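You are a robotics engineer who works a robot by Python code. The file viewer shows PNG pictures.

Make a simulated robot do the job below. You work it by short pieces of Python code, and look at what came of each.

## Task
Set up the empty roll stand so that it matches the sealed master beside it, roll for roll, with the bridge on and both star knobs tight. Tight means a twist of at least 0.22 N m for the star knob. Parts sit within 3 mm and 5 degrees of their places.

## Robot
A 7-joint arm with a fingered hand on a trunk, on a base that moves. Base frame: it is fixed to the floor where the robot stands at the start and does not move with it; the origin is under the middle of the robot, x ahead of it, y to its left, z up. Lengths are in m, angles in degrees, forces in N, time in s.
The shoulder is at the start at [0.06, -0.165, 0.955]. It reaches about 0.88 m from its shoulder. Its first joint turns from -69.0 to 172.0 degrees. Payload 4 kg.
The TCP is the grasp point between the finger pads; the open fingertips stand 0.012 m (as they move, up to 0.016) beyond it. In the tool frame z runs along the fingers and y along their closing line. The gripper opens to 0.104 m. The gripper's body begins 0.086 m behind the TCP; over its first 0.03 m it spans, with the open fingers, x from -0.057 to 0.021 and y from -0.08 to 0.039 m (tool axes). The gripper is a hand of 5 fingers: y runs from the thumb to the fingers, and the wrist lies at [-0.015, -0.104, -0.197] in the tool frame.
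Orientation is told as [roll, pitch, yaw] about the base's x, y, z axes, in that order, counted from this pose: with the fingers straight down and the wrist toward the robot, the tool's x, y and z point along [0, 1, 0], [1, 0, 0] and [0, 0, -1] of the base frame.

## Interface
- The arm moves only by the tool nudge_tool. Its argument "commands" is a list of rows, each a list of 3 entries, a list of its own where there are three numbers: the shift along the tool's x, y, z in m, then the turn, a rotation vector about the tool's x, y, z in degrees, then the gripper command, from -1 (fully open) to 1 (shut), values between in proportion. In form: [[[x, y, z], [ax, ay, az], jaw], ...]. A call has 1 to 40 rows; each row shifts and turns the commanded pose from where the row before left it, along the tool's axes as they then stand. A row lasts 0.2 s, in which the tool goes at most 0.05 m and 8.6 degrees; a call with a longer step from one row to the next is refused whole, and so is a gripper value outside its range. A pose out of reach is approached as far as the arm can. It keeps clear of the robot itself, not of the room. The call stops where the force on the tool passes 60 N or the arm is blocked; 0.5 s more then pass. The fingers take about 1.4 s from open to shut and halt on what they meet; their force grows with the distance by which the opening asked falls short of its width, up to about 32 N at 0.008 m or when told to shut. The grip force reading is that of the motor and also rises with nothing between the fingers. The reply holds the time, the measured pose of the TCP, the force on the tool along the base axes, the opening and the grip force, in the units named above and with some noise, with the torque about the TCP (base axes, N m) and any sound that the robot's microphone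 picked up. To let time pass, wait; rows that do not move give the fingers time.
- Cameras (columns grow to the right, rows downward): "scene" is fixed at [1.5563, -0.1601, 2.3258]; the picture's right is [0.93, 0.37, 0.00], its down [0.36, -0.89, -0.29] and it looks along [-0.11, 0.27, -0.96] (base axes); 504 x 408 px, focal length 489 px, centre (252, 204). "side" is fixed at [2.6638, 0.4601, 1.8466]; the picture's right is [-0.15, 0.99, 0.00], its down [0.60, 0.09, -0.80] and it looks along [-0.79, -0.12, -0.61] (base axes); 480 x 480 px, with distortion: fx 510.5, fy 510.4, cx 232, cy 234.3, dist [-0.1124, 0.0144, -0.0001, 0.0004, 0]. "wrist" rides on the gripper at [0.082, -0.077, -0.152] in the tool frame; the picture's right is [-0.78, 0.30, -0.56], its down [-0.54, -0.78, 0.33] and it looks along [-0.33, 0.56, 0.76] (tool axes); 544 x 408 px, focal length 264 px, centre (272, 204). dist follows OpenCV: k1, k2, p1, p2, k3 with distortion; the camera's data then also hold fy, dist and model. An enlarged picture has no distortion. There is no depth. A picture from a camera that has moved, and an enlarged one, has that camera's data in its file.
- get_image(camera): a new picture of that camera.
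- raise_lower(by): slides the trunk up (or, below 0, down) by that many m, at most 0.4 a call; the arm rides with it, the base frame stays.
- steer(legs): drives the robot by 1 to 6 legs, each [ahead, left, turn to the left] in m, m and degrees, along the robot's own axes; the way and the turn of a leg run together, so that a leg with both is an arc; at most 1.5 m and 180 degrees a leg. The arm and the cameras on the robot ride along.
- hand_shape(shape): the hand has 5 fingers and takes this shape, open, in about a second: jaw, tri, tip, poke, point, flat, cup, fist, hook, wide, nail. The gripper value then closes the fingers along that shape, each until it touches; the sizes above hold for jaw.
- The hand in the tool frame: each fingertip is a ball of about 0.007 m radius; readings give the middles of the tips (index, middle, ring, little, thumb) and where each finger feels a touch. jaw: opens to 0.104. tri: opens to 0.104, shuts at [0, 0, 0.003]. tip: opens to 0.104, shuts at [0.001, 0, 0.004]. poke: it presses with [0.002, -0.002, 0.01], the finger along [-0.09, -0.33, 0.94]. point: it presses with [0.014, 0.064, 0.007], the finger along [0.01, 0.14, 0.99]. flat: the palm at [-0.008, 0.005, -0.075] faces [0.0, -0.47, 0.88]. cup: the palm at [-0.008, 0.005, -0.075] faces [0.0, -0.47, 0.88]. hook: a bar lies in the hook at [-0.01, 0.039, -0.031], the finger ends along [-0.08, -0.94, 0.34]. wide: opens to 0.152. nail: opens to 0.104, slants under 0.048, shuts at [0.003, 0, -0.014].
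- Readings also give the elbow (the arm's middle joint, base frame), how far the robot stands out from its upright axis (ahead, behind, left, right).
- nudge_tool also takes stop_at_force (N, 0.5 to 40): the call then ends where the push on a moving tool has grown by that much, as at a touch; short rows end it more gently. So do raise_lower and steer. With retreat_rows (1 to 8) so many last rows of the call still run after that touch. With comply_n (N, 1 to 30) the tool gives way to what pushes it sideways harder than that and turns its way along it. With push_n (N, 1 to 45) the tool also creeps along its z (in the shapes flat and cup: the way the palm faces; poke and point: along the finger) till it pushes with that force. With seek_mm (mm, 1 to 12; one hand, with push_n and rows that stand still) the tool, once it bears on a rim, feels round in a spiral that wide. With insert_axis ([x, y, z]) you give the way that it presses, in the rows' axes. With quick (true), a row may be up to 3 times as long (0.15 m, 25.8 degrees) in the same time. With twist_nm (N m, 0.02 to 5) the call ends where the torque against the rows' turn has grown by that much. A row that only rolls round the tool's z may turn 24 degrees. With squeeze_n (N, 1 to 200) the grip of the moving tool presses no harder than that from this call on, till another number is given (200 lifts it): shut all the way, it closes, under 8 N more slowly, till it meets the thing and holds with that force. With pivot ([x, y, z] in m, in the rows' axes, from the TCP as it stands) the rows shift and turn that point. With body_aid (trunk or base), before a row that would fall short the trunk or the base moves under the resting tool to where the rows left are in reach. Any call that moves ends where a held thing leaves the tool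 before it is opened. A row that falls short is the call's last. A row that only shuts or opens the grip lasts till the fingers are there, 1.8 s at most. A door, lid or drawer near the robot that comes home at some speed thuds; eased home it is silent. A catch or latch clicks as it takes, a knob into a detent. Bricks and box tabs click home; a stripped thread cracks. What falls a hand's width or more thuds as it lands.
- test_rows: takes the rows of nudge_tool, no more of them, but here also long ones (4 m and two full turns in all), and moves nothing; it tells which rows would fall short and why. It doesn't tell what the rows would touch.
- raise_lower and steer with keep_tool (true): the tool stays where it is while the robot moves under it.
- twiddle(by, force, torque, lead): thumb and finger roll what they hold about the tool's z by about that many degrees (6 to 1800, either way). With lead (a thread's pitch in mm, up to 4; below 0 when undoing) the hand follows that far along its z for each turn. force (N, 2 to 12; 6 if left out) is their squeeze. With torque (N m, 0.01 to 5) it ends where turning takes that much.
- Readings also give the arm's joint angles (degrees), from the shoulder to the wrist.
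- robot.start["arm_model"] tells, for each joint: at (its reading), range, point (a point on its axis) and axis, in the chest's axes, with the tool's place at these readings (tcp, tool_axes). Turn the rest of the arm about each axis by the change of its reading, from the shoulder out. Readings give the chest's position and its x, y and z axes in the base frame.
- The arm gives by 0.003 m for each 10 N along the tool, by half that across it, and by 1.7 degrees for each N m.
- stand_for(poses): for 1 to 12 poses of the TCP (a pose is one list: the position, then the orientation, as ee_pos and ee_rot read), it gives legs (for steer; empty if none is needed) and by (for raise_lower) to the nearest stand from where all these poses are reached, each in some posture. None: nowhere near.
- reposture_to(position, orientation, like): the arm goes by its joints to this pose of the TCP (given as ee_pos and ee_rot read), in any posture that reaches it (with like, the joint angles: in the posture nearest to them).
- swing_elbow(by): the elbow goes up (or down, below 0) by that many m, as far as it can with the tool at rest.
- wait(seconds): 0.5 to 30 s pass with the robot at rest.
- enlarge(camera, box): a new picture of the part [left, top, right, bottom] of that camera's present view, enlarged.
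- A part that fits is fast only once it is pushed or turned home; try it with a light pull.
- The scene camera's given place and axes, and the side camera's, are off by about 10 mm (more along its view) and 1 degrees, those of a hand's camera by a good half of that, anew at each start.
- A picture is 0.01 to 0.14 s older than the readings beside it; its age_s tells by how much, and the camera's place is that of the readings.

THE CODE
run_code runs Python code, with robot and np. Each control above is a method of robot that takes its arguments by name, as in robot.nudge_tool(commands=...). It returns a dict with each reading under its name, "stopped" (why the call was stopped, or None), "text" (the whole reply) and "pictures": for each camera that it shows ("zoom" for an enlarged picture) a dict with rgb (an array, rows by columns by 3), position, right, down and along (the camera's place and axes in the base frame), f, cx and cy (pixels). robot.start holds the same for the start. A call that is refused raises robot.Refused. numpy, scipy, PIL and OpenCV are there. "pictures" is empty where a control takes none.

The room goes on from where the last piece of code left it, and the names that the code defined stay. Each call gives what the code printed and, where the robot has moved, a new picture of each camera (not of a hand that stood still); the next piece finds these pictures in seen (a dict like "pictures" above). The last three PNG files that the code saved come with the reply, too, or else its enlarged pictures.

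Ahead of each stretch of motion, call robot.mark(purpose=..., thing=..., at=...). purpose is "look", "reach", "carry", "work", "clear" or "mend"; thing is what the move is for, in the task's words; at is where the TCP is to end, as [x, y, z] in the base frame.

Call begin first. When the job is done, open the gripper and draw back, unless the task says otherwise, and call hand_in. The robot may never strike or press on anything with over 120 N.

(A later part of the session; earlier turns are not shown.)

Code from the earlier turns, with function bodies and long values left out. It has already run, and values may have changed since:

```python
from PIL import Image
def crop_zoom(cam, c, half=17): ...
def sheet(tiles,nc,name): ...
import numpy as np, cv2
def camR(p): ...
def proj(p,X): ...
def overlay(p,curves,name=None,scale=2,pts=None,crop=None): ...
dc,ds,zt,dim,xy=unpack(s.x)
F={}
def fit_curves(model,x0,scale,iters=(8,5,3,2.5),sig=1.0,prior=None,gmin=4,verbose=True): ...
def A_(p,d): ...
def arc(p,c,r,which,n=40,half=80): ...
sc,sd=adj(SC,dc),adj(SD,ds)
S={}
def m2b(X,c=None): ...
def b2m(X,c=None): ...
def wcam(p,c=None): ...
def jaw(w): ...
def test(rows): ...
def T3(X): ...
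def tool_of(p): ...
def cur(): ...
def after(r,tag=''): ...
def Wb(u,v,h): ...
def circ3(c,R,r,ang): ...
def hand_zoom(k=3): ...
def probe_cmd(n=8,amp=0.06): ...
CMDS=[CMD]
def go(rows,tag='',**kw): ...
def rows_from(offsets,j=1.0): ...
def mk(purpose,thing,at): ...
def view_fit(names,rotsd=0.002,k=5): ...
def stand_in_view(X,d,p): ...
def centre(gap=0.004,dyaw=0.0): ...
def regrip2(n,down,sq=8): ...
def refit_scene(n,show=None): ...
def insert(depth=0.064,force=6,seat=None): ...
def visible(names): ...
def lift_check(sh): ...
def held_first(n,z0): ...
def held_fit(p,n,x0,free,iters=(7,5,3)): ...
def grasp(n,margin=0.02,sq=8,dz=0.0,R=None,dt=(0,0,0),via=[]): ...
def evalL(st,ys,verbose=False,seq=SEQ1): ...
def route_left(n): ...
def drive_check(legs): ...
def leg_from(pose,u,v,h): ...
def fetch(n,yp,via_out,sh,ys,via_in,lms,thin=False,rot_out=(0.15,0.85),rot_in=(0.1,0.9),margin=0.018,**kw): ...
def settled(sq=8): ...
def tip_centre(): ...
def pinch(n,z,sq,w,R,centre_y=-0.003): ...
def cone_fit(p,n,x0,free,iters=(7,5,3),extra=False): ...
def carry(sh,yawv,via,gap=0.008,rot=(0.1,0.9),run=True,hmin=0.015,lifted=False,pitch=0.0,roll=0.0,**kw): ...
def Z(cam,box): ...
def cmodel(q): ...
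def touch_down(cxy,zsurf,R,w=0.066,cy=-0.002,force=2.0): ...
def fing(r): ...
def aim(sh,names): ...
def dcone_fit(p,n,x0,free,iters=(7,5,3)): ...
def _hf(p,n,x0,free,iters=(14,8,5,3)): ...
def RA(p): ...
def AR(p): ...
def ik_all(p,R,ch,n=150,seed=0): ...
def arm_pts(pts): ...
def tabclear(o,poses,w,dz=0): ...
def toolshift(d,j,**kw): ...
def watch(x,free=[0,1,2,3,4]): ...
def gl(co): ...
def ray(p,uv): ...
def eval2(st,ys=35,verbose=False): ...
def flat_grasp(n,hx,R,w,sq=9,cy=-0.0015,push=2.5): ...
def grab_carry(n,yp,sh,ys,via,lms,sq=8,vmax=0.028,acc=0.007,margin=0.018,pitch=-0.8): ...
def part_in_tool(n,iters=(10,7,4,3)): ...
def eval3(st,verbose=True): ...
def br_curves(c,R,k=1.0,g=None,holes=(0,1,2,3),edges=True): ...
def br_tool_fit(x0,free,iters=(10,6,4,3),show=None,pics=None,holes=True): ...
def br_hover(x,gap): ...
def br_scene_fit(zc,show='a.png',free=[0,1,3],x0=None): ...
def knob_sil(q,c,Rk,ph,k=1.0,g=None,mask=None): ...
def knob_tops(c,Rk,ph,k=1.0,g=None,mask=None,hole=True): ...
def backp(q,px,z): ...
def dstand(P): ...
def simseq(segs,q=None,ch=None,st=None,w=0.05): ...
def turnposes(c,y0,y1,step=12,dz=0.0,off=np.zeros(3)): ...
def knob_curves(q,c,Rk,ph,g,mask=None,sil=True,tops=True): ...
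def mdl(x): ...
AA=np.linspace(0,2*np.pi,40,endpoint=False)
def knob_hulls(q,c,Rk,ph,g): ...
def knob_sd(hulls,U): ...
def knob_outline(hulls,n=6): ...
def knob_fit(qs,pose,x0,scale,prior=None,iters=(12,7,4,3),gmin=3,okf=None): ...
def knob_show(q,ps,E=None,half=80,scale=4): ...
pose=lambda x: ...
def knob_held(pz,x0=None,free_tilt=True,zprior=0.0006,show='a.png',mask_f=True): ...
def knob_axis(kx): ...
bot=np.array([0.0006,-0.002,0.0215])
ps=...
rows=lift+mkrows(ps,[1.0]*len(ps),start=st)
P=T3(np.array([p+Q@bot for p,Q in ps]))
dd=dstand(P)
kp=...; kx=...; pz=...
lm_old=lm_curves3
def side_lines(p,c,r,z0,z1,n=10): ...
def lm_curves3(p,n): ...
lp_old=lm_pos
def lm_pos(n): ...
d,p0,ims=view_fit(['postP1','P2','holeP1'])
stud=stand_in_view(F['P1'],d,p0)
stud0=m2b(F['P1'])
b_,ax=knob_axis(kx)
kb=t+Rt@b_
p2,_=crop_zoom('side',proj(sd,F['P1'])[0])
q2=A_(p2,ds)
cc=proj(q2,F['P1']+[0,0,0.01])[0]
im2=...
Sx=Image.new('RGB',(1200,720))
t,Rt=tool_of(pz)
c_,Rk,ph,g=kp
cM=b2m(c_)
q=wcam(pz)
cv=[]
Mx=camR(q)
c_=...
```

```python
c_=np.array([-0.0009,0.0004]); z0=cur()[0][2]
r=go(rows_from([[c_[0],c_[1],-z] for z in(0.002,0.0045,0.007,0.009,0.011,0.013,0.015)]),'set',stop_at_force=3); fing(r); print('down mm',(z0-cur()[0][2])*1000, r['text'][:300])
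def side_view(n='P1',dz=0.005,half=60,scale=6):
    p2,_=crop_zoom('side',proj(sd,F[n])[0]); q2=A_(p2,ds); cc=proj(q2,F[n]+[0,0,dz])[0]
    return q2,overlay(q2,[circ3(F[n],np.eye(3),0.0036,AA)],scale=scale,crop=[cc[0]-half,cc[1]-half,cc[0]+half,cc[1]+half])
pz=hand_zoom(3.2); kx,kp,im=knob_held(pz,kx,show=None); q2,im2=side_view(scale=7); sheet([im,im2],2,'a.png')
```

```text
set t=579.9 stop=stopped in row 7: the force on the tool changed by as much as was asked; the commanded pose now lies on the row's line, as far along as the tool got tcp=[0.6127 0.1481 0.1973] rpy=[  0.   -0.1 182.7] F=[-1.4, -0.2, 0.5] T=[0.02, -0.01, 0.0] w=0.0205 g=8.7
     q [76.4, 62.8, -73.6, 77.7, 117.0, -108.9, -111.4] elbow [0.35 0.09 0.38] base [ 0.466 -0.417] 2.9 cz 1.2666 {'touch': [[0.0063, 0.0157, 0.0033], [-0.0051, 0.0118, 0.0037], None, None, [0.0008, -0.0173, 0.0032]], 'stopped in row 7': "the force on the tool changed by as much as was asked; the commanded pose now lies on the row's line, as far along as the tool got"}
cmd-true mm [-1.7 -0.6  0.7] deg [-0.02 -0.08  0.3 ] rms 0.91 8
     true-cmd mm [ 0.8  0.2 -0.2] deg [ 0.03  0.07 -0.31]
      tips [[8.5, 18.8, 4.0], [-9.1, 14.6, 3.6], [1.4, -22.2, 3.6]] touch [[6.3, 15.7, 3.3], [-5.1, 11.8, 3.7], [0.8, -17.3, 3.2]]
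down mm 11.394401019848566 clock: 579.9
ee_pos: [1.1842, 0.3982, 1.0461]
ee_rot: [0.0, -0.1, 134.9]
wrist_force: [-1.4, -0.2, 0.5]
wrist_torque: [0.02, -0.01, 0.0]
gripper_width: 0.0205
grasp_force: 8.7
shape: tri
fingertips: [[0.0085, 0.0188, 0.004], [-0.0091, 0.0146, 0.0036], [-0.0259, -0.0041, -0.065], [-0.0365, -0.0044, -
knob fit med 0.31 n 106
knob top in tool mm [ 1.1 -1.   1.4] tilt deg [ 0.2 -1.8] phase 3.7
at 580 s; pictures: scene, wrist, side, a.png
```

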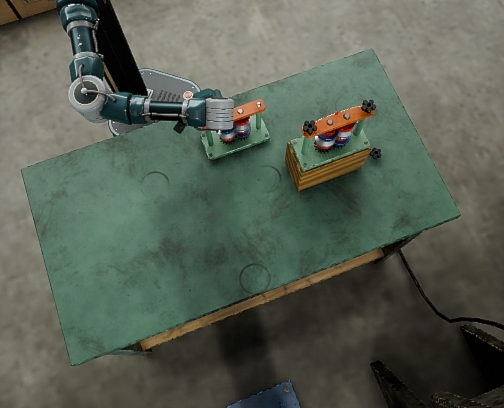

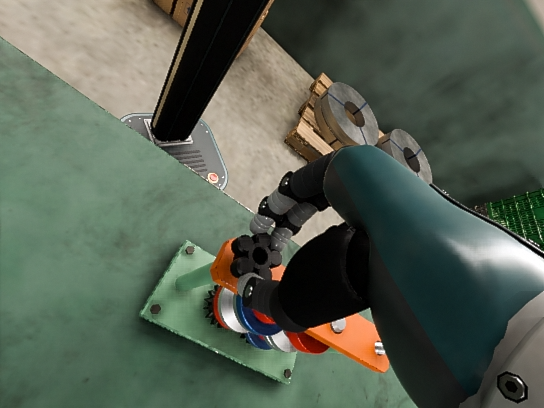

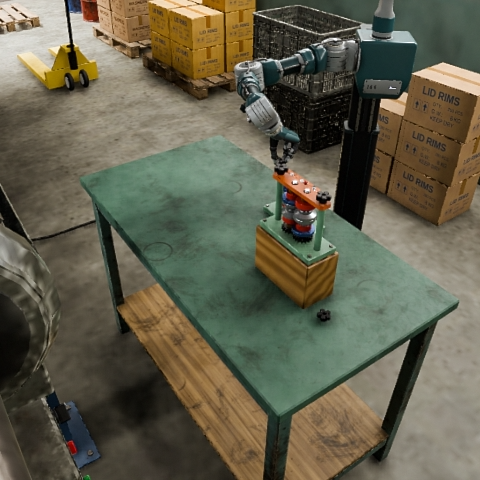

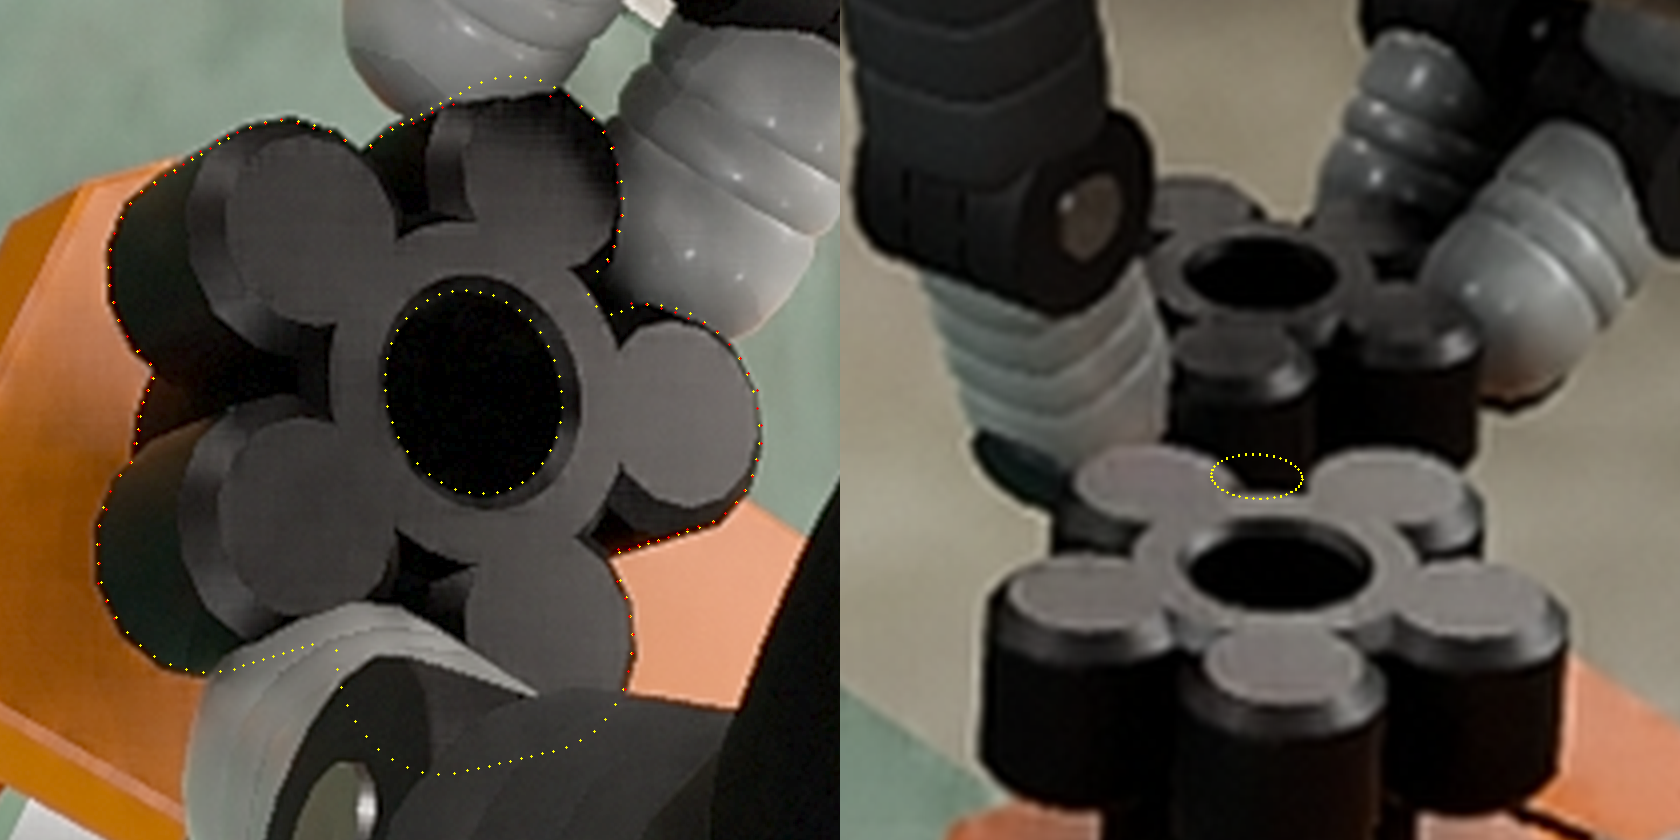

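```python
mk('work','star knob',m2b(F['P1'])+[0,0,0.017])
PV=[0.0014,-0.0018,0.0]
def turn_rows(a,step=8.0,j=1.0,ramp=(0.45,0.8)):
    s=np.sign(a); a=abs(a); n=int(np.ceil(a/step+2*(len(ramp)-sum(ramp)))); w=np.ones(n); 
    for i,f in enumerate(ramp):
        if i<n/2: w[i]=f; w[-1-i]=f
    w*=a/w.sum(); return [[[0,0,0],[0,0,float(s*x)],j] for x in w]
def go2(rows,tag,**kw):
    r=robot.nudge_tool(commands=rows,**kw); after(r,tag); fing(r); CMDS[0]=probe_cmd()
    ex=[l for l in r['text'].split('\n') if 'sound' in l.lower()]
    if ex: print(ex)
    return r
def knob_z(pz,kx,show='a.png'):
    kx,kp,im=knob_held(pz,kx,show=None); print('   knob top uvz',T3(kp[0])[0].round(4),'tilt',np.degrees(kp[1][:2,2]).round(1),'lobe yawv',round((np.degrees(np.arctan2(*(kp[1]@[np.cos(kp[2]),np.sin(kp[2]),0])[1::-1]))+47.8)%72,1)); return kx,kp,im
print(T3(kp[0]))
r=go2(turn_rows(90),'turn',push_n=3,pivot=PV,twist_nm=0.15)
pz=hand_zoom(3.2); kx,kp,im=knob_z(pz,kx); q2,im2=side_view(scale=7); sheet([im,im2],2,'a.png')
```

```text
[[0.6116 0.1492 0.1959]]
turn t=582.9 stop=None tcp=[0.6124 0.1519 0.1916] rpy=[-0.1 -0.2 92.9] F=[-0.8, 1.8, 3.1] T=[0.03, -0.05, 0.03] w=0.022 g=10.3
     q [65.9, 87.9, -69.9, 107.4, 104.9, -52.8, -29.1] elbow [0.21 0.03 0.41] base [ 0.466 -0.417] 2.9 cz 1.2661 {'touch': [[0.0057, 0.0151, 0.0041], [-0.0058, 0.0115, 0.0037], None, None, [-0.0006, -0.0171, 0.0029]]}
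      tips [[8.5, 18.8, 4.0], [-8.0, 13.9, 4.3], [0.3, -22.2, 2.9]] touch [[5.7, 15.1, 4.1], [-5.8, 11.5, 3.7], [-0.6, -17.1, 2.9]]
cmd-true mm [-1.2 -0.1 -1. ] deg [-0.11  0.08  0.07] rms 0.89 8
knob fit med 0.31 n 111
knob top in tool mm [ 1.1 -1.3  0.4] tilt deg [ 0.8 -0.4] phase 4.2
   knob top uvz [0.6111 0.1508 0.1912] tilt [0.1 0.8] lobe yawv 25.0
at 583 s; pictures: scene, wrist, side, a.png
```

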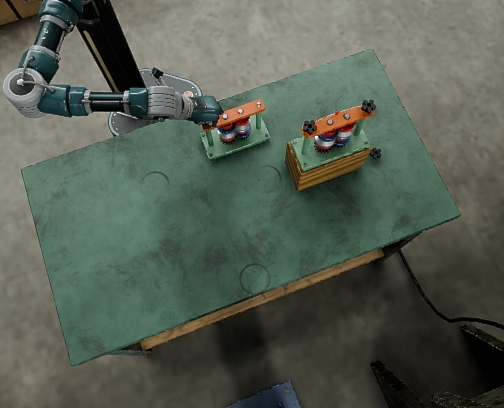

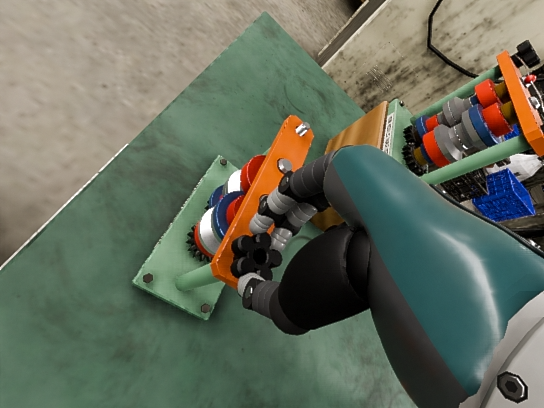

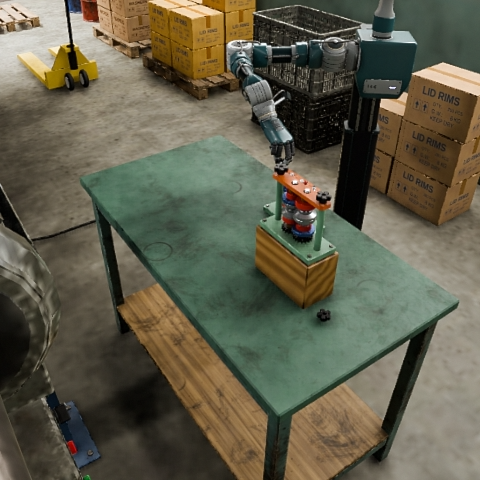

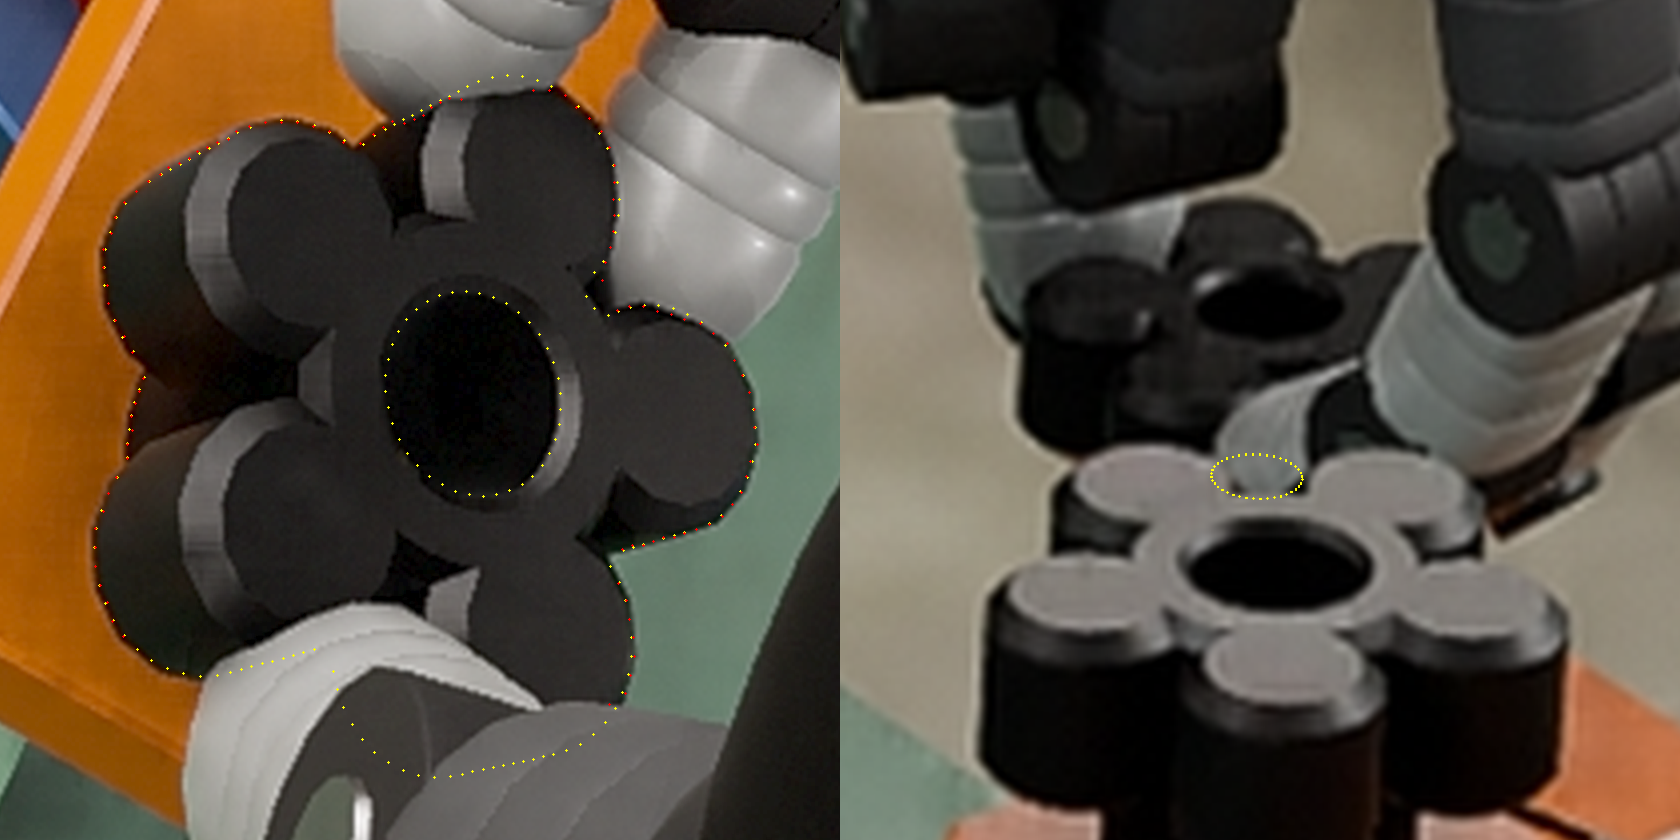

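```python
SV=[q2]
print(test(turn_rows(126,step=8.4)))
r=go2(turn_rows(126,step=8.4),'turn',push_n=3,pivot=PV,twist_nm=0.15)
pz=hand_zoom(3.2); kx,kp,im=knob_z(pz,kx); q2,im2=side_view(scale=7); SV.append(q2); sheet([im,im2],2,'a.png')
```

```text
17 rows: every row is in reach
True
turn t=586.9 stop=None tcp=[0.6083 0.1513 0.1914] rpy=[  0.1  -0.1 -33.1] F=[2.0, 0.5, 4.3] T=[-0.02, -0.02, 0.03] w=0.0221 g=10.2
     q [72.6, 65.5, -74.1, 116.1, 53.7, -117.0, 125.3] elbow [0.33 0.09 0.38] base [ 0.466 -0.417] 2.9 cz 1.2653 {'touch': [[0.0061, 0.0158, 0.0039], [-0.0076, 0.0098, 0.0042], None, None, [-0.0011, -0.0177, 0.0032]]}
      tips [[8.2, 18.3, 4.1], [-9.0, 13.7, 4.9], [-2.0, -21.6, 3.1]] touch [[6.1, 15.8, 3.9], [-7.6, 9.8, 4.2], [-1.1, -17.7, 3.2]]
cmd-true mm [-1.1  0.3 -1.3] deg [ 0.05  0.32 -0.02] rms 0.88 8
knob fit med 0.32 n 113
knob top in tool mm [ 0.3 -1.6  0.4] tilt deg [ 0.6 -0.7] phase 4.9
   knob top uvz [0.6094 0.15   0.1911] tilt [ 0.6 -0.4] lobe yawv 43.8
at 587 s; pictures: scene, wrist, side, a.png
```

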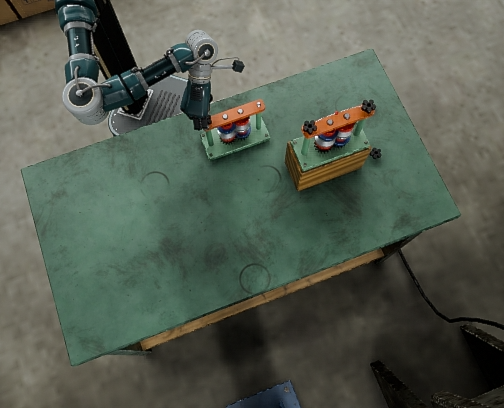

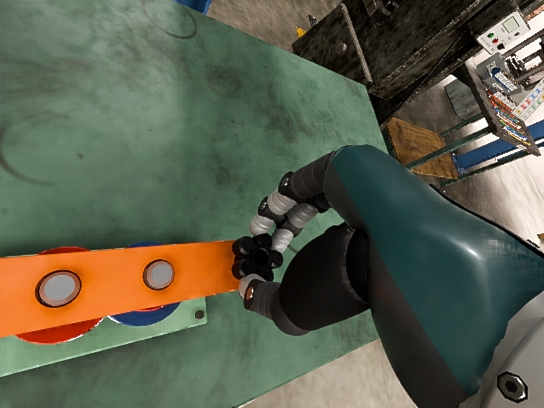

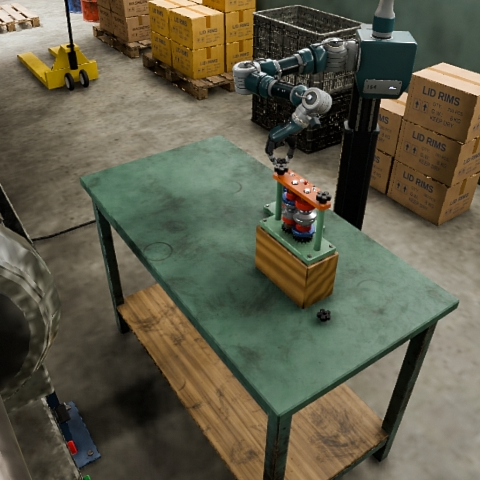

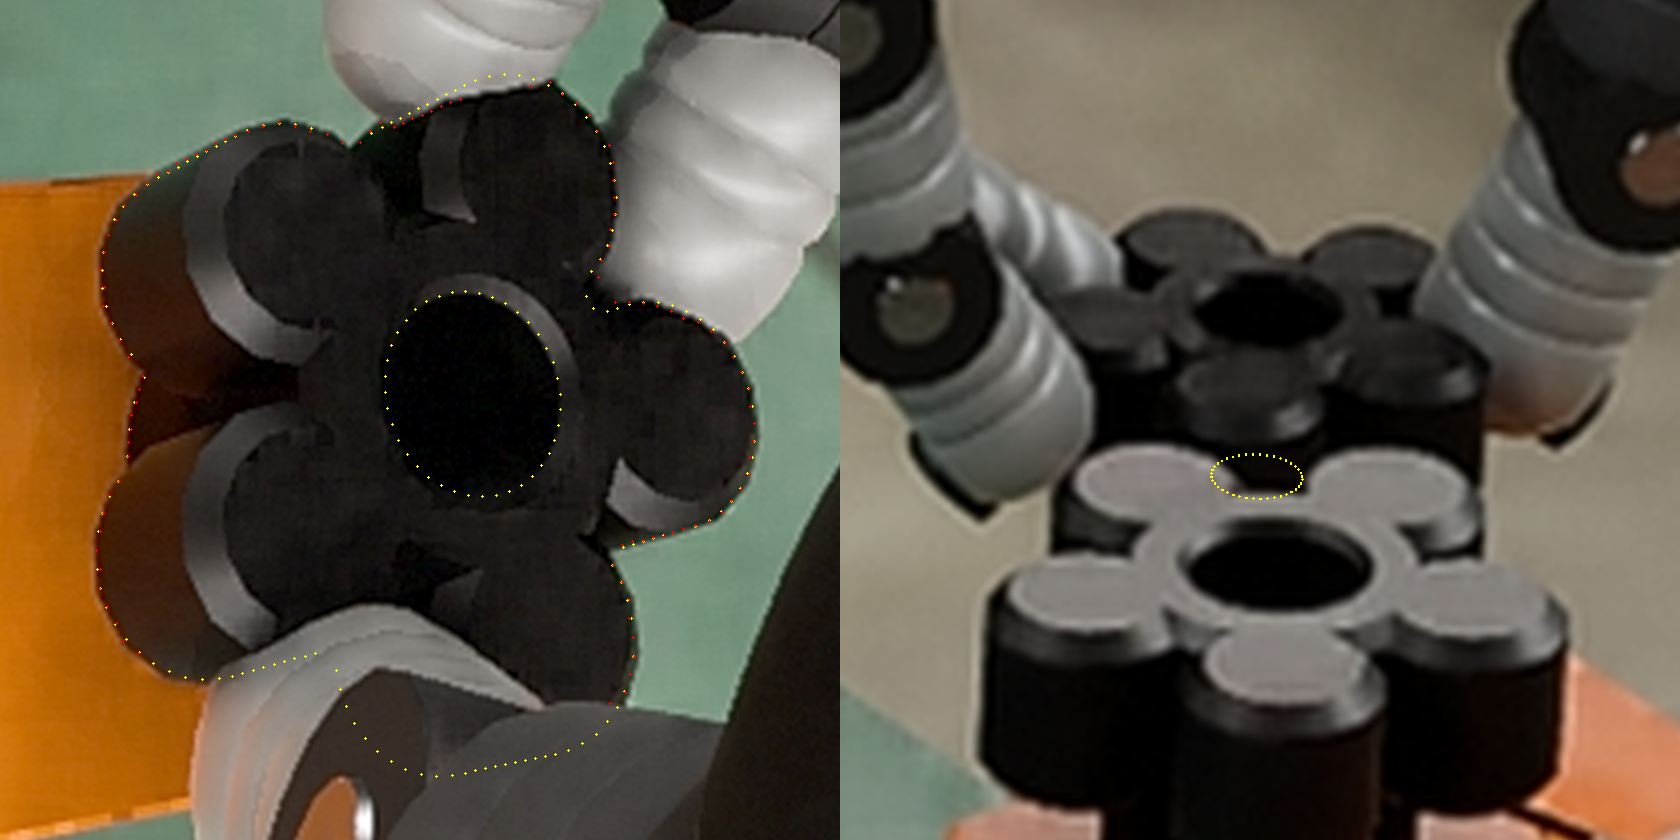

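```python
PV=[0.0005,-0.0013,0.0]; AX=Wb(0.6103,0.1499,0)
c,Rc=CMDS[0]; print('cmd pivot - axis mm',((c+Rc@PV-AX)[:2]*1000).round(1),'cmd z',T3(c)[0,2])
def wind_back(a,w=0.052,step=16,dxy=(0,0),dz=0.0):
    c,Rc=CMDS[0]; j=jaw(w)
    first=[[0,0,0],[0,0,0],j]; rows=turn_rows(-a,step,j,ramp=(0.3,0.7))
    d=Rc.T@np.array([dxy[0],dxy[1],dz])
    if np.linalg.norm(d)>1e-4: rows=[[[float(v) for v in d],[0,0,-2.0],j]]+turn_rows(-(a-2),step,j,ramp=(0.45,0.8))
    return [first]+rows
rows=wind_back(216); print(test(rows))
r=go2(rows,'back',pivot=PV)
pz=hand_zoom(3.2); kx,kp,im=knob_z(pz,kx); q2,im2=side_view(scale=7); SV.append(q2); sheet([im,im2],2,'a.png')
```

```text
cmd pivot - axis mm [-1.5 -0.6] cmd z 0.1901110179053822
17 rows: every row is in reach
True
back t=592.9 stop=None tcp=[0.6102 0.15   0.1903] rpy=[  0.2  -0.1 183. ] F=[0.1, 0.5, 0.3] T=[0.0, -0.02, 0.0] w=0.0514 g=0.1
     q [79.3, 63.3, -78.1, 77.6, 118.4, -107.9, -112.7] elbow [0.35 0.09 0.39] base [ 0.466 -0.417] 2.9 cz 1.2619 
      tips [[9.7, 32.2, 3.4], [-7.8, 33.1, 4.2], [-0.2, -34.3, 2.8]] touch [None, None, None]
cmd-true mm [-2.   0.4 -0.1] deg [ 0.01 -0.13 -0.11] rms 0.88 8
knob fit med 0.25 n 159
knob top in tool mm [-1.5  0.4 -1.3] tilt deg [-0.2 -0.4] phase 5.3
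   knob top uvz [0.6118 0.1495 0.1916] tilt [ 0.1 -0.4] lobe yawv 44.3
at 593 s; pictures: scene, wrist, side, a.png
```

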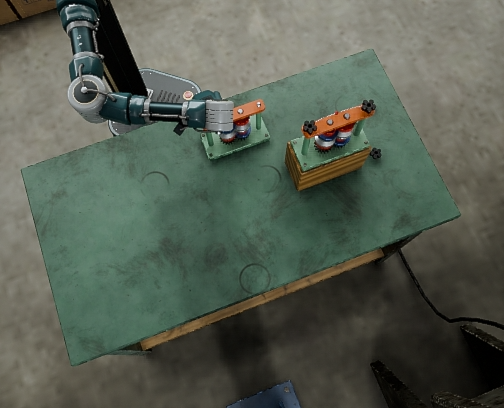

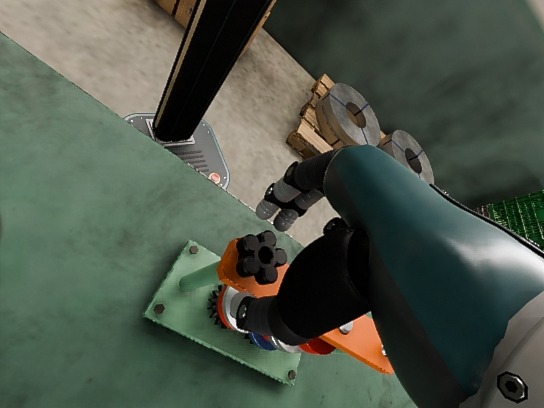

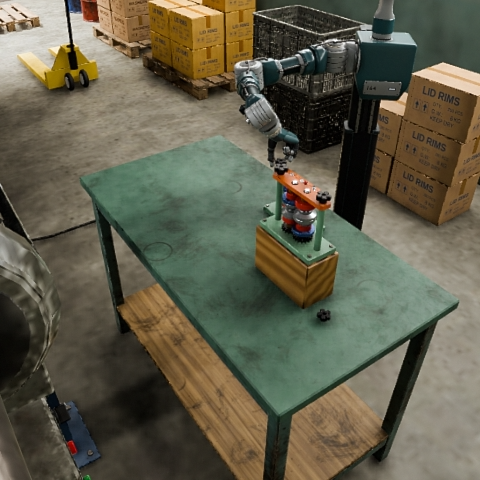

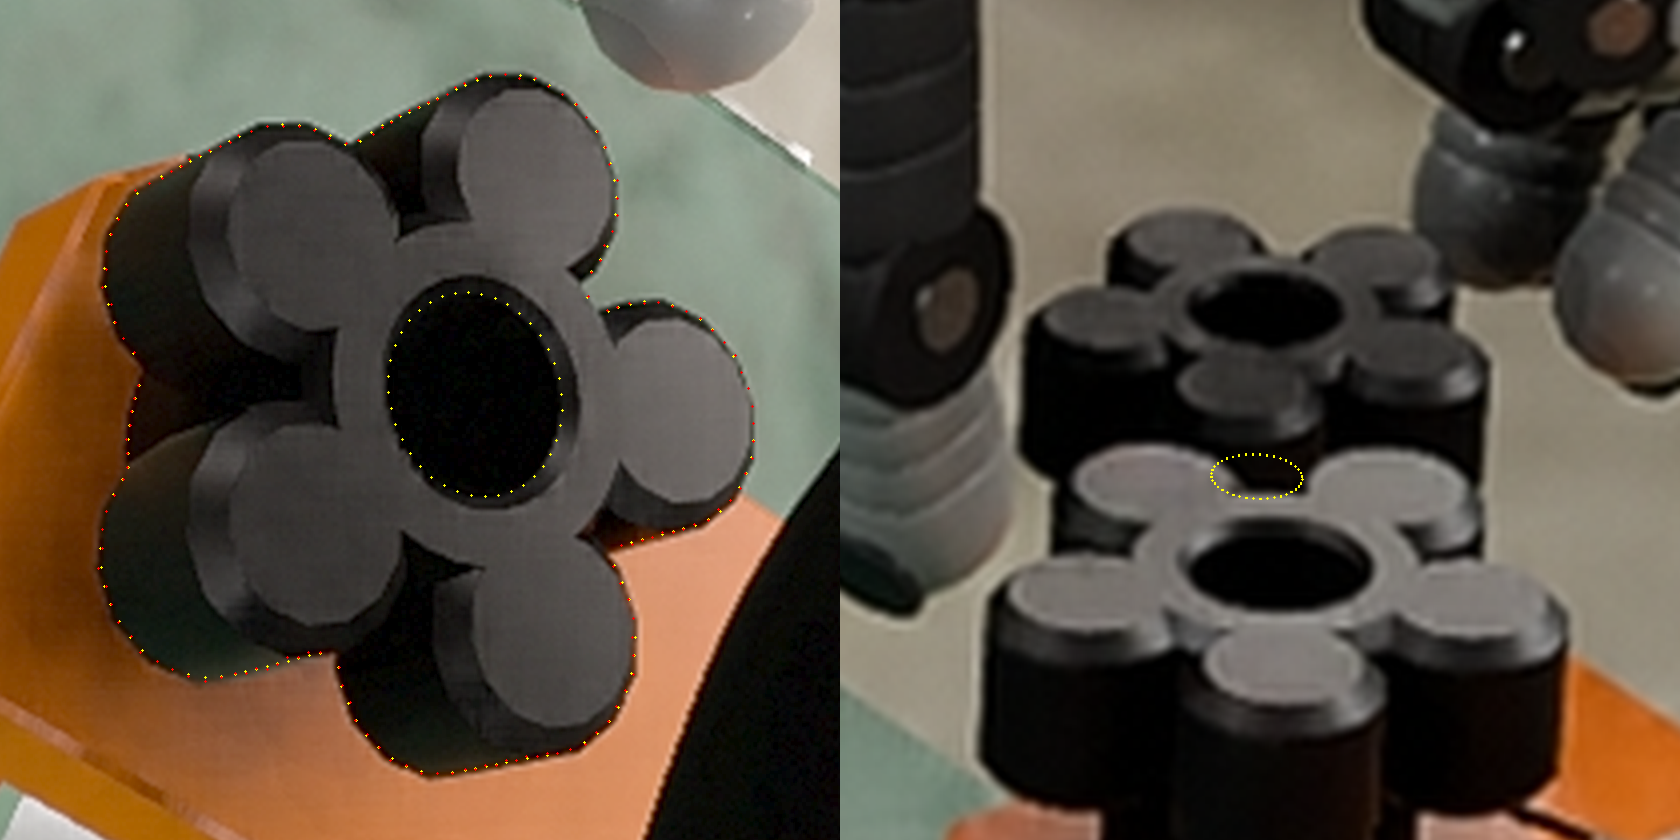

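```python
def side_z(q,n='P1',z0=0.194,ph0=44.0,show=None,scale=7):
    """height of the knob's top from the side picture: fit of the five lobe tops and the bore"""
    def mdl(x):
        c=np.r_[F[n][:2],zt+z0]+x[0]*camR(q)[0]+[0,0,x[1]]; ph=np.radians(ph0-47.8)+x[2]*50; o=[circ3(c,np.eye(3),0.0062,np.linspace(0,6.2,30))]
        cd=np.arctan2(*(q['position']-c)[1::-1])
        for i in range(5):
            a=ph+i*2*np.pi/5
            if np.cos(a-cd)<-0.2: o.append(circ3(c+[0.0128*np.cos(a),0.0128*np.sin(a),-0.0003],np.eye(3),0.0059,cd+np.pi+np.linspace(-1,1,16)))
        return [(q,C) for C in o]
    x=fit_curves(mdl,np.zeros(3),0.001,iters=(3,2,1.5),gmin=2,verbose=False,sig=0.7); print('   side: top z',round(z0+x[1],5),'lateral',round(x[0]*1000,1),'phase',round(ph0+np.degrees(x[2]*50),1))
    cc=proj(q,F[n]+[0,0,0.005])[0]; return z0+x[1],overlay(q,[C for _,C in mdl(x)],scale=scale,crop=[cc[0]-60,cc[1]-60,cc[0]+60,cc[1]+60])
zk,im0=side_z(SV[-1])
r=go2([[[0,0,0],[0,0,0],1.0]]+turn_rows(213,14,ramp=(0.3,0.7)),'turn',push_n=2,pivot=PV,twist_nm=0.15,squeeze_n=12)
pz=hand_zoom(3.2); kx,kp,im=knob_z(pz,np.array([0.0005,-0.0015,-0.001,0,0,0.001])); q2,_=side_view(scale=7); SV.append(q2); zk,im2=side_z(q2,z0=zk-0.0009,ph0=46); sheet([im0,im2],2,'a.png')
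```

```text
side: top z 0.19382 lateral -0.1 phase 44.5
turn t=598.8 stop=None tcp=[0.6083 0.1508 0.1897] rpy=[ -0.2   0.1 -30.1] F=[1.5, 0.6, 1.8] T=[0.02, -0.02, 0.05] w=0.0219 g=11.9
     q [69.7, 65.9, -70.4, 117.0, 52.2, -116.9, 121.5] elbow [0.33 0.08 0.37] base [ 0.466 -0.417] 2.9 cz 1.2613 {'touch': [[0.0072, 0.0134, 0.0045], [-0.0054, 0.0125, 0.003], None, None, [0.0008, -0.0176, 0.0034]]}
      tips [[9.9, 16.3, 4.5], [-9.2, 16.2, 3.4], [-0.5, -21.0, 2.7]] touch [[7.2, 13.4, 4.5], [-5.4, 12.5, 3.0], [0.8, -17.6, 3.4]]
cmd-true mm [-0.8 -0.5 -1.9] deg [-0.13 -0.27  0.19] rms 0.85 8
knob fit med 0.29 n 108
knob top in tool mm [ 0.3 -1.6 -2. ] tilt deg [ 0.3 -0.3] phase 0.6
   knob top uvz [0.6094 0.1496 0.1918] tilt [ 0.5 -0.3] lobe yawv 42.5
   side: top z 0.19282 lateral -0.1 phase 43.1
at 599 s; pictures: scene, wrist, side, a.png
```

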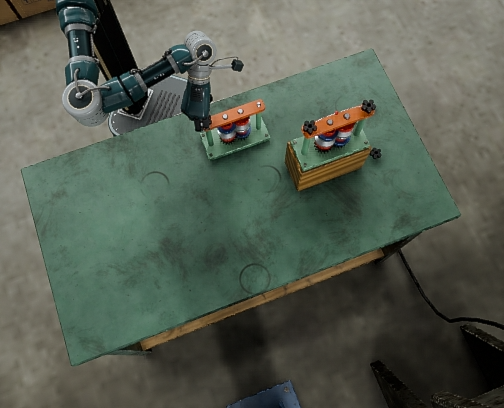

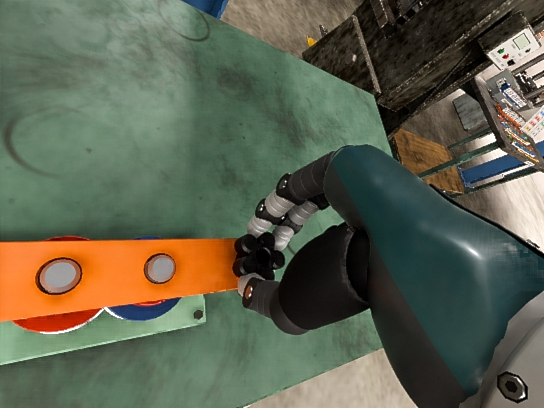

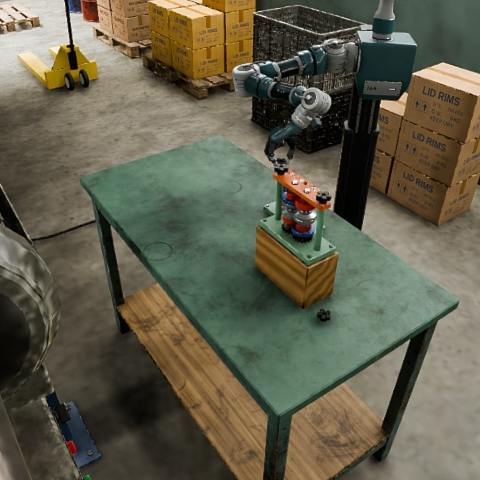

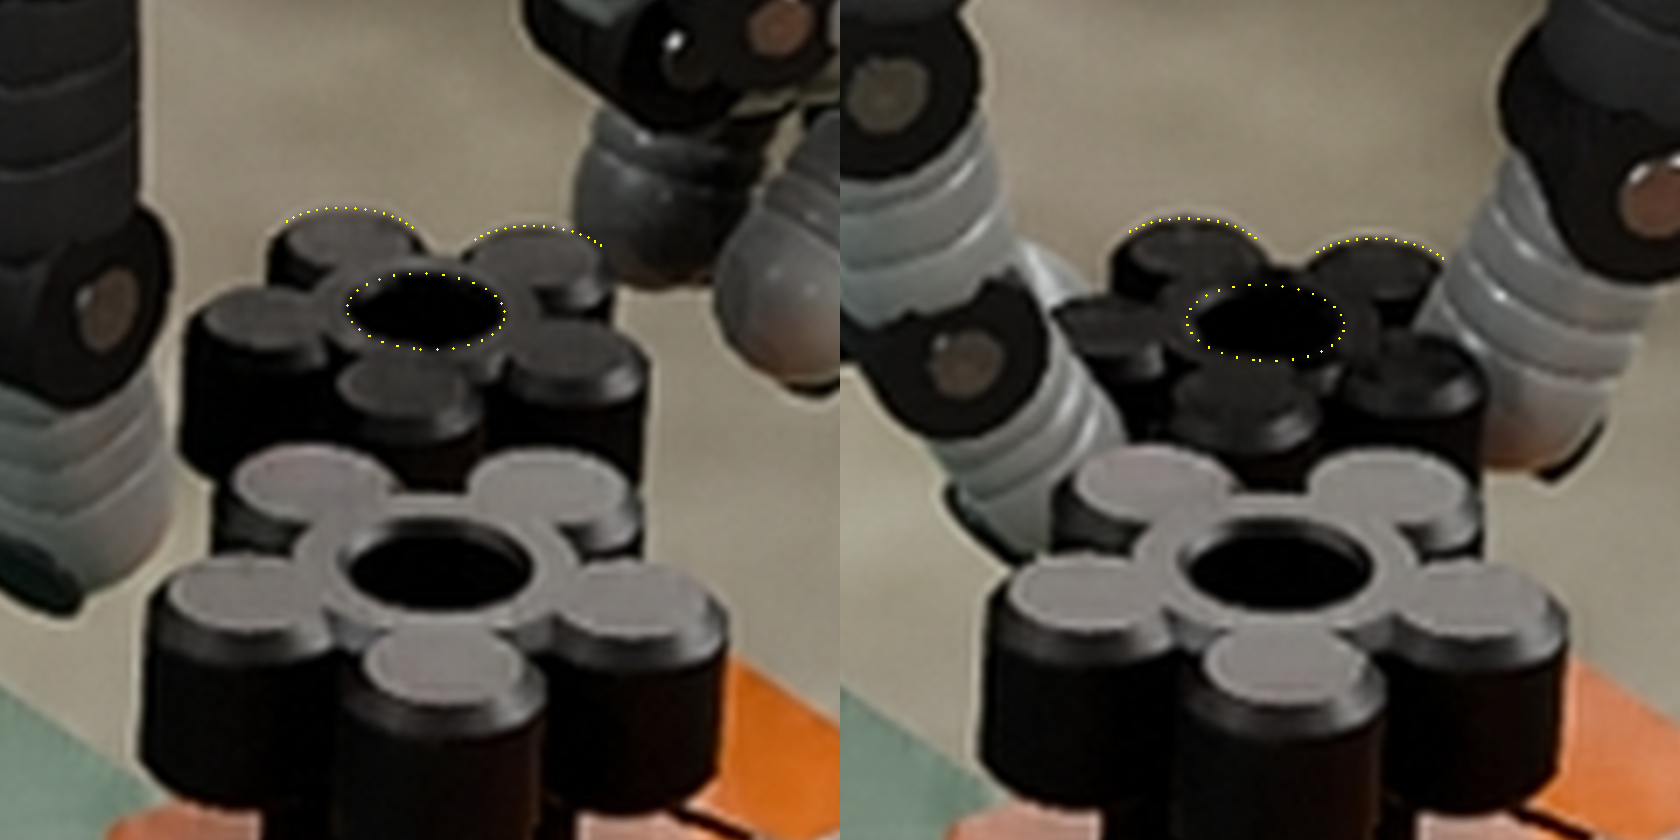

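```python
def cycle(n,zk,back=216,fwd=216,step=14,zcmd=None,sq=12,tw=0.15,off=(-0.0008,-0.0003),axis=None):
    c,Rc=CMDS[0]; ax=AX if axis is None else axis; dxy=(ax-(c+Rc@PV))[:2]+np.array(off); dz=(zk-0.003)-T3(c)[0,2]; print('shift mm',(dxy*1000).round(1),round(dz*1000,1))
    rows=wind_back(back,w=0.05,dxy=dxy,dz=dz)
    if not test(rows): return None
    r=go2(rows,'back',pivot=PV)
    if r['stopped']: return r
    return go2([[[0,0,0],[0,0,0],1.0]]+turn_rows(fwd,step,ramp=(0.3,0.7)),'turn',push_n=2,pivot=PV,twist_nm=tw,squeeze_n=sq)
r=cycle('P1',zk,back=217,fwd=215)
pz=hand_zoom(3.2); kx,kp,im=knob_z(pz,kx); q2,_=side_view(scale=7); SV.append(q2); zk,im2=side_z(q2,z0=zk-0.0009,ph0=44); sheet([im,im2],2,'a.png')
```

```text
shift mm [0.7 0.8] 2.1
17 rows: every row is in reach
back t=603.8 stop=None tcp=[0.6104 0.1507 0.1893] rpy=[ -0.2  -0.1 186.9] F=[-0.1, -0.3, -0.4] T=[-0.03, -0.04, -0.03] w=0.0502 g=0.1
     q [74.6, 61.7, -71.4, 77.1, 114.9, -111.3, -115.0] elbow [0.35 0.09 0.38] base [ 0.466 -0.417] 2.9 cz 1.2626 
      tips [[8.9, 31.7, 4.1], [-9.0, 32.7, 4.2], [0.1, -34.4, 2.7]] touch [None, None, None]
cmd-true mm [-2.   1.6  0.5] deg [-0.16  0.11 -0.01] rms 0.76 8
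turn t=609.9 stop=None tcp=[0.6093 0.1504 0.1882] rpy=[  0.3  -0.  -28. ] F=[-3.4, 2.4, 1.3] T=[0.0, 0.01, 0.04] w=0.023 g=11.7
     q [65.0, 65.8, -65.6, 117.7, 49.4, -116.6, 118.7] elbow [0.32 0.08 0.36] base [ 0.466 -0.417] 2.9 cz 1.2637 {'touch': [[0.0067, 0.0136, 0.0038], [-0.0043, 0.014, 0.0032], None, None, [0.0013, -0.0166, 0.0015]]}
      tips [[9.6, 16.8, 4.5], [-9.5, 15.2, 2.8], [0.3, -21.4, 1.6]] touch [[6.7, 13.6, 3.8], [-4.3, 14.0, 3.2], [1.3, -16.6, 1.5]]
cmd-true mm [ 0.  -1.1 -1. ] deg [-0.09  0.37 -0.05] rms 0.87 8
knob fit med 0.27 n 108
knob top in tool mm [ 0.2 -0.5 -1.5] tilt deg [ 1.  -0.5] phase 0.8
   knob top uvz [0.6097 0.1501 0.1897] tilt [ 0.5 -0.9] lobe yawv 44.9
   side: top z 0.19194 lateral -0.1 phase 45.3
at 610 s; pictures: scene, wrist, side, a.png
```

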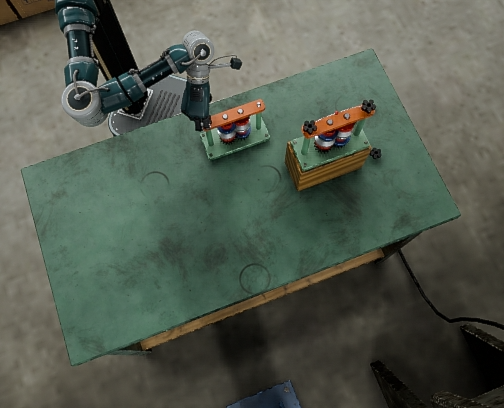

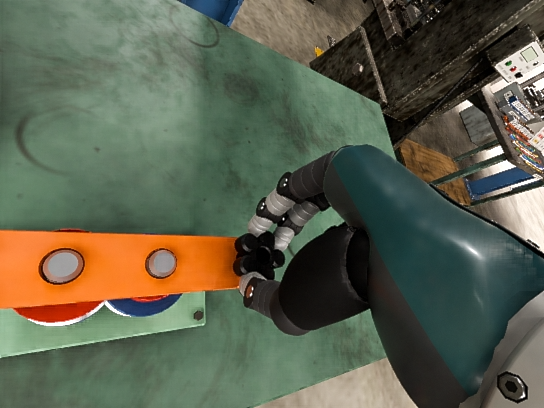

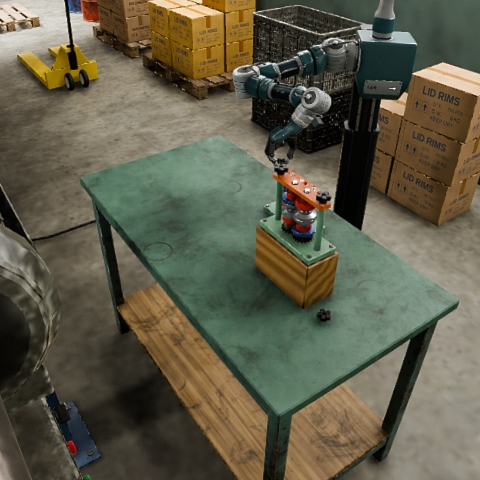

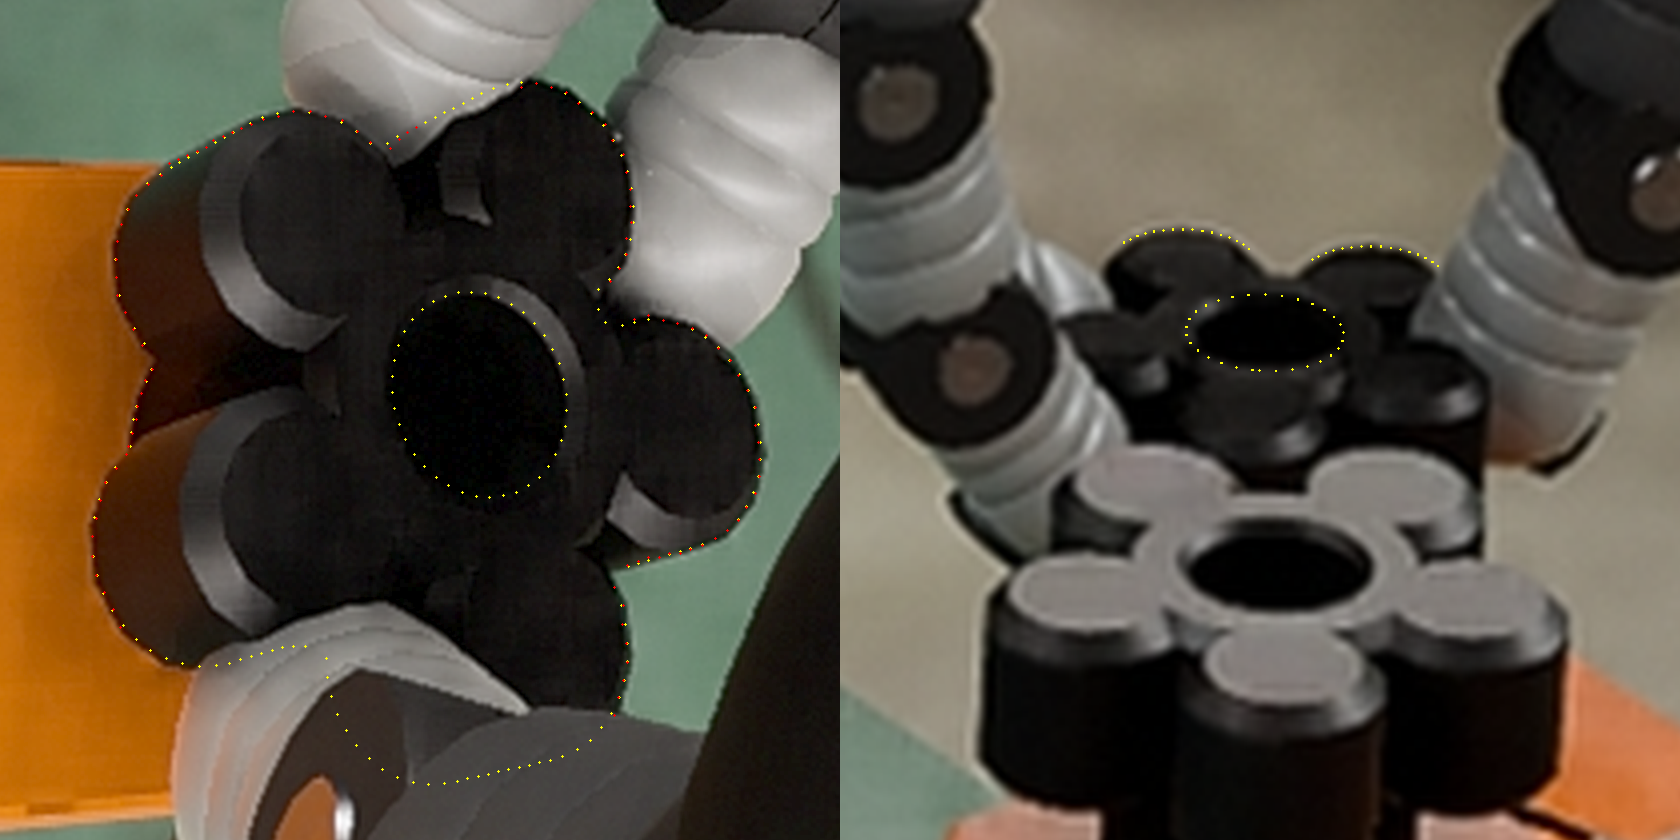

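```python
r=cycle('P1',zk,back=217,fwd=215,step=12,off=(-0.0008,0.0002))
pz=hand_zoom(3.2); kx,kp,im=knob_z(pz,kx); q2,_=side_view(scale=7); SV.append(q2); zk,im2=side_z(q2,z0=zk-0.0009,ph0=46); sheet([im,im2],2,'a.png')
```

```text
shift mm [-0.5  0.9] 1.7
17 rows: every row is in reach
back t=614.9 stop=None tcp=[0.6128 0.1485 0.1899] rpy=[ -0.2   0.1 189.1] F=[0.8, 0.2, 0.5] T=[0.03, 0.02, 0.0] w=0.0504 g=0.0
     q [73.2, 60.8, -69.3, 77.0, 113.3, -112.8, -116.1] elbow [0.36 0.09 0.37] base [ 0.466 -0.417] 2.9 cz 1.2663 
      tips [[9.1, 32.7, 3.5], [-8.9, 32.3, 3.9], [-0.3, -33.6, 3.1]] touch [None, None, None]
cmd-true mm [-2.6 -1.  -1. ] deg [ 0.04  0.22 -0.06] rms 0.88 8
turn t=620.9 stop=None tcp=[0.6094 0.1509 0.1877] rpy=[  0.1   0.1 -25.9] F=[-3.2, -0.5, 1.7] T=[-0.07, 0.01, 0.05] w=0.0236 g=11.4
     q [61.3, 65.5, -61.4, 118.2, 47.5, -116.7, 115.8] elbow [0.32 0.08 0.35] base [ 0.466 -0.417] 2.9 cz 1.2645 {'touch': [[0.0042, 0.0158, 0.004], [-0.0083, 0.0116, 0.0036], None, None, [-0.0006, -0.0158, 0.0037]]}
      tips [[8.2, 20.0, 2.7], [-9.9, 14.1, 4.0], [0.3, -20.0, 3.2]] touch [[4.2, 15.8, 4.0], [-8.3, 11.6, 3.6], [-0.6, -15.8, 3.7]]
cmd-true mm [-0.   0.9 -0.9] deg [-0.17 -0.02  0.05] rms 0.89 8
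knob fit med 0.26 n 116
knob top in tool mm [ 0.  -0.2 -1.1] tilt deg [ 0.6 -0.6] phase 2.0
   knob top uvz [0.6095 0.1507 0.1888] tilt [ 0.6 -0.5] lobe yawv 48.1
   side: top z 0.19097 lateral 0.3 phase 49.5
at 621 s; pictures: scene, wrist, side, a.png
```

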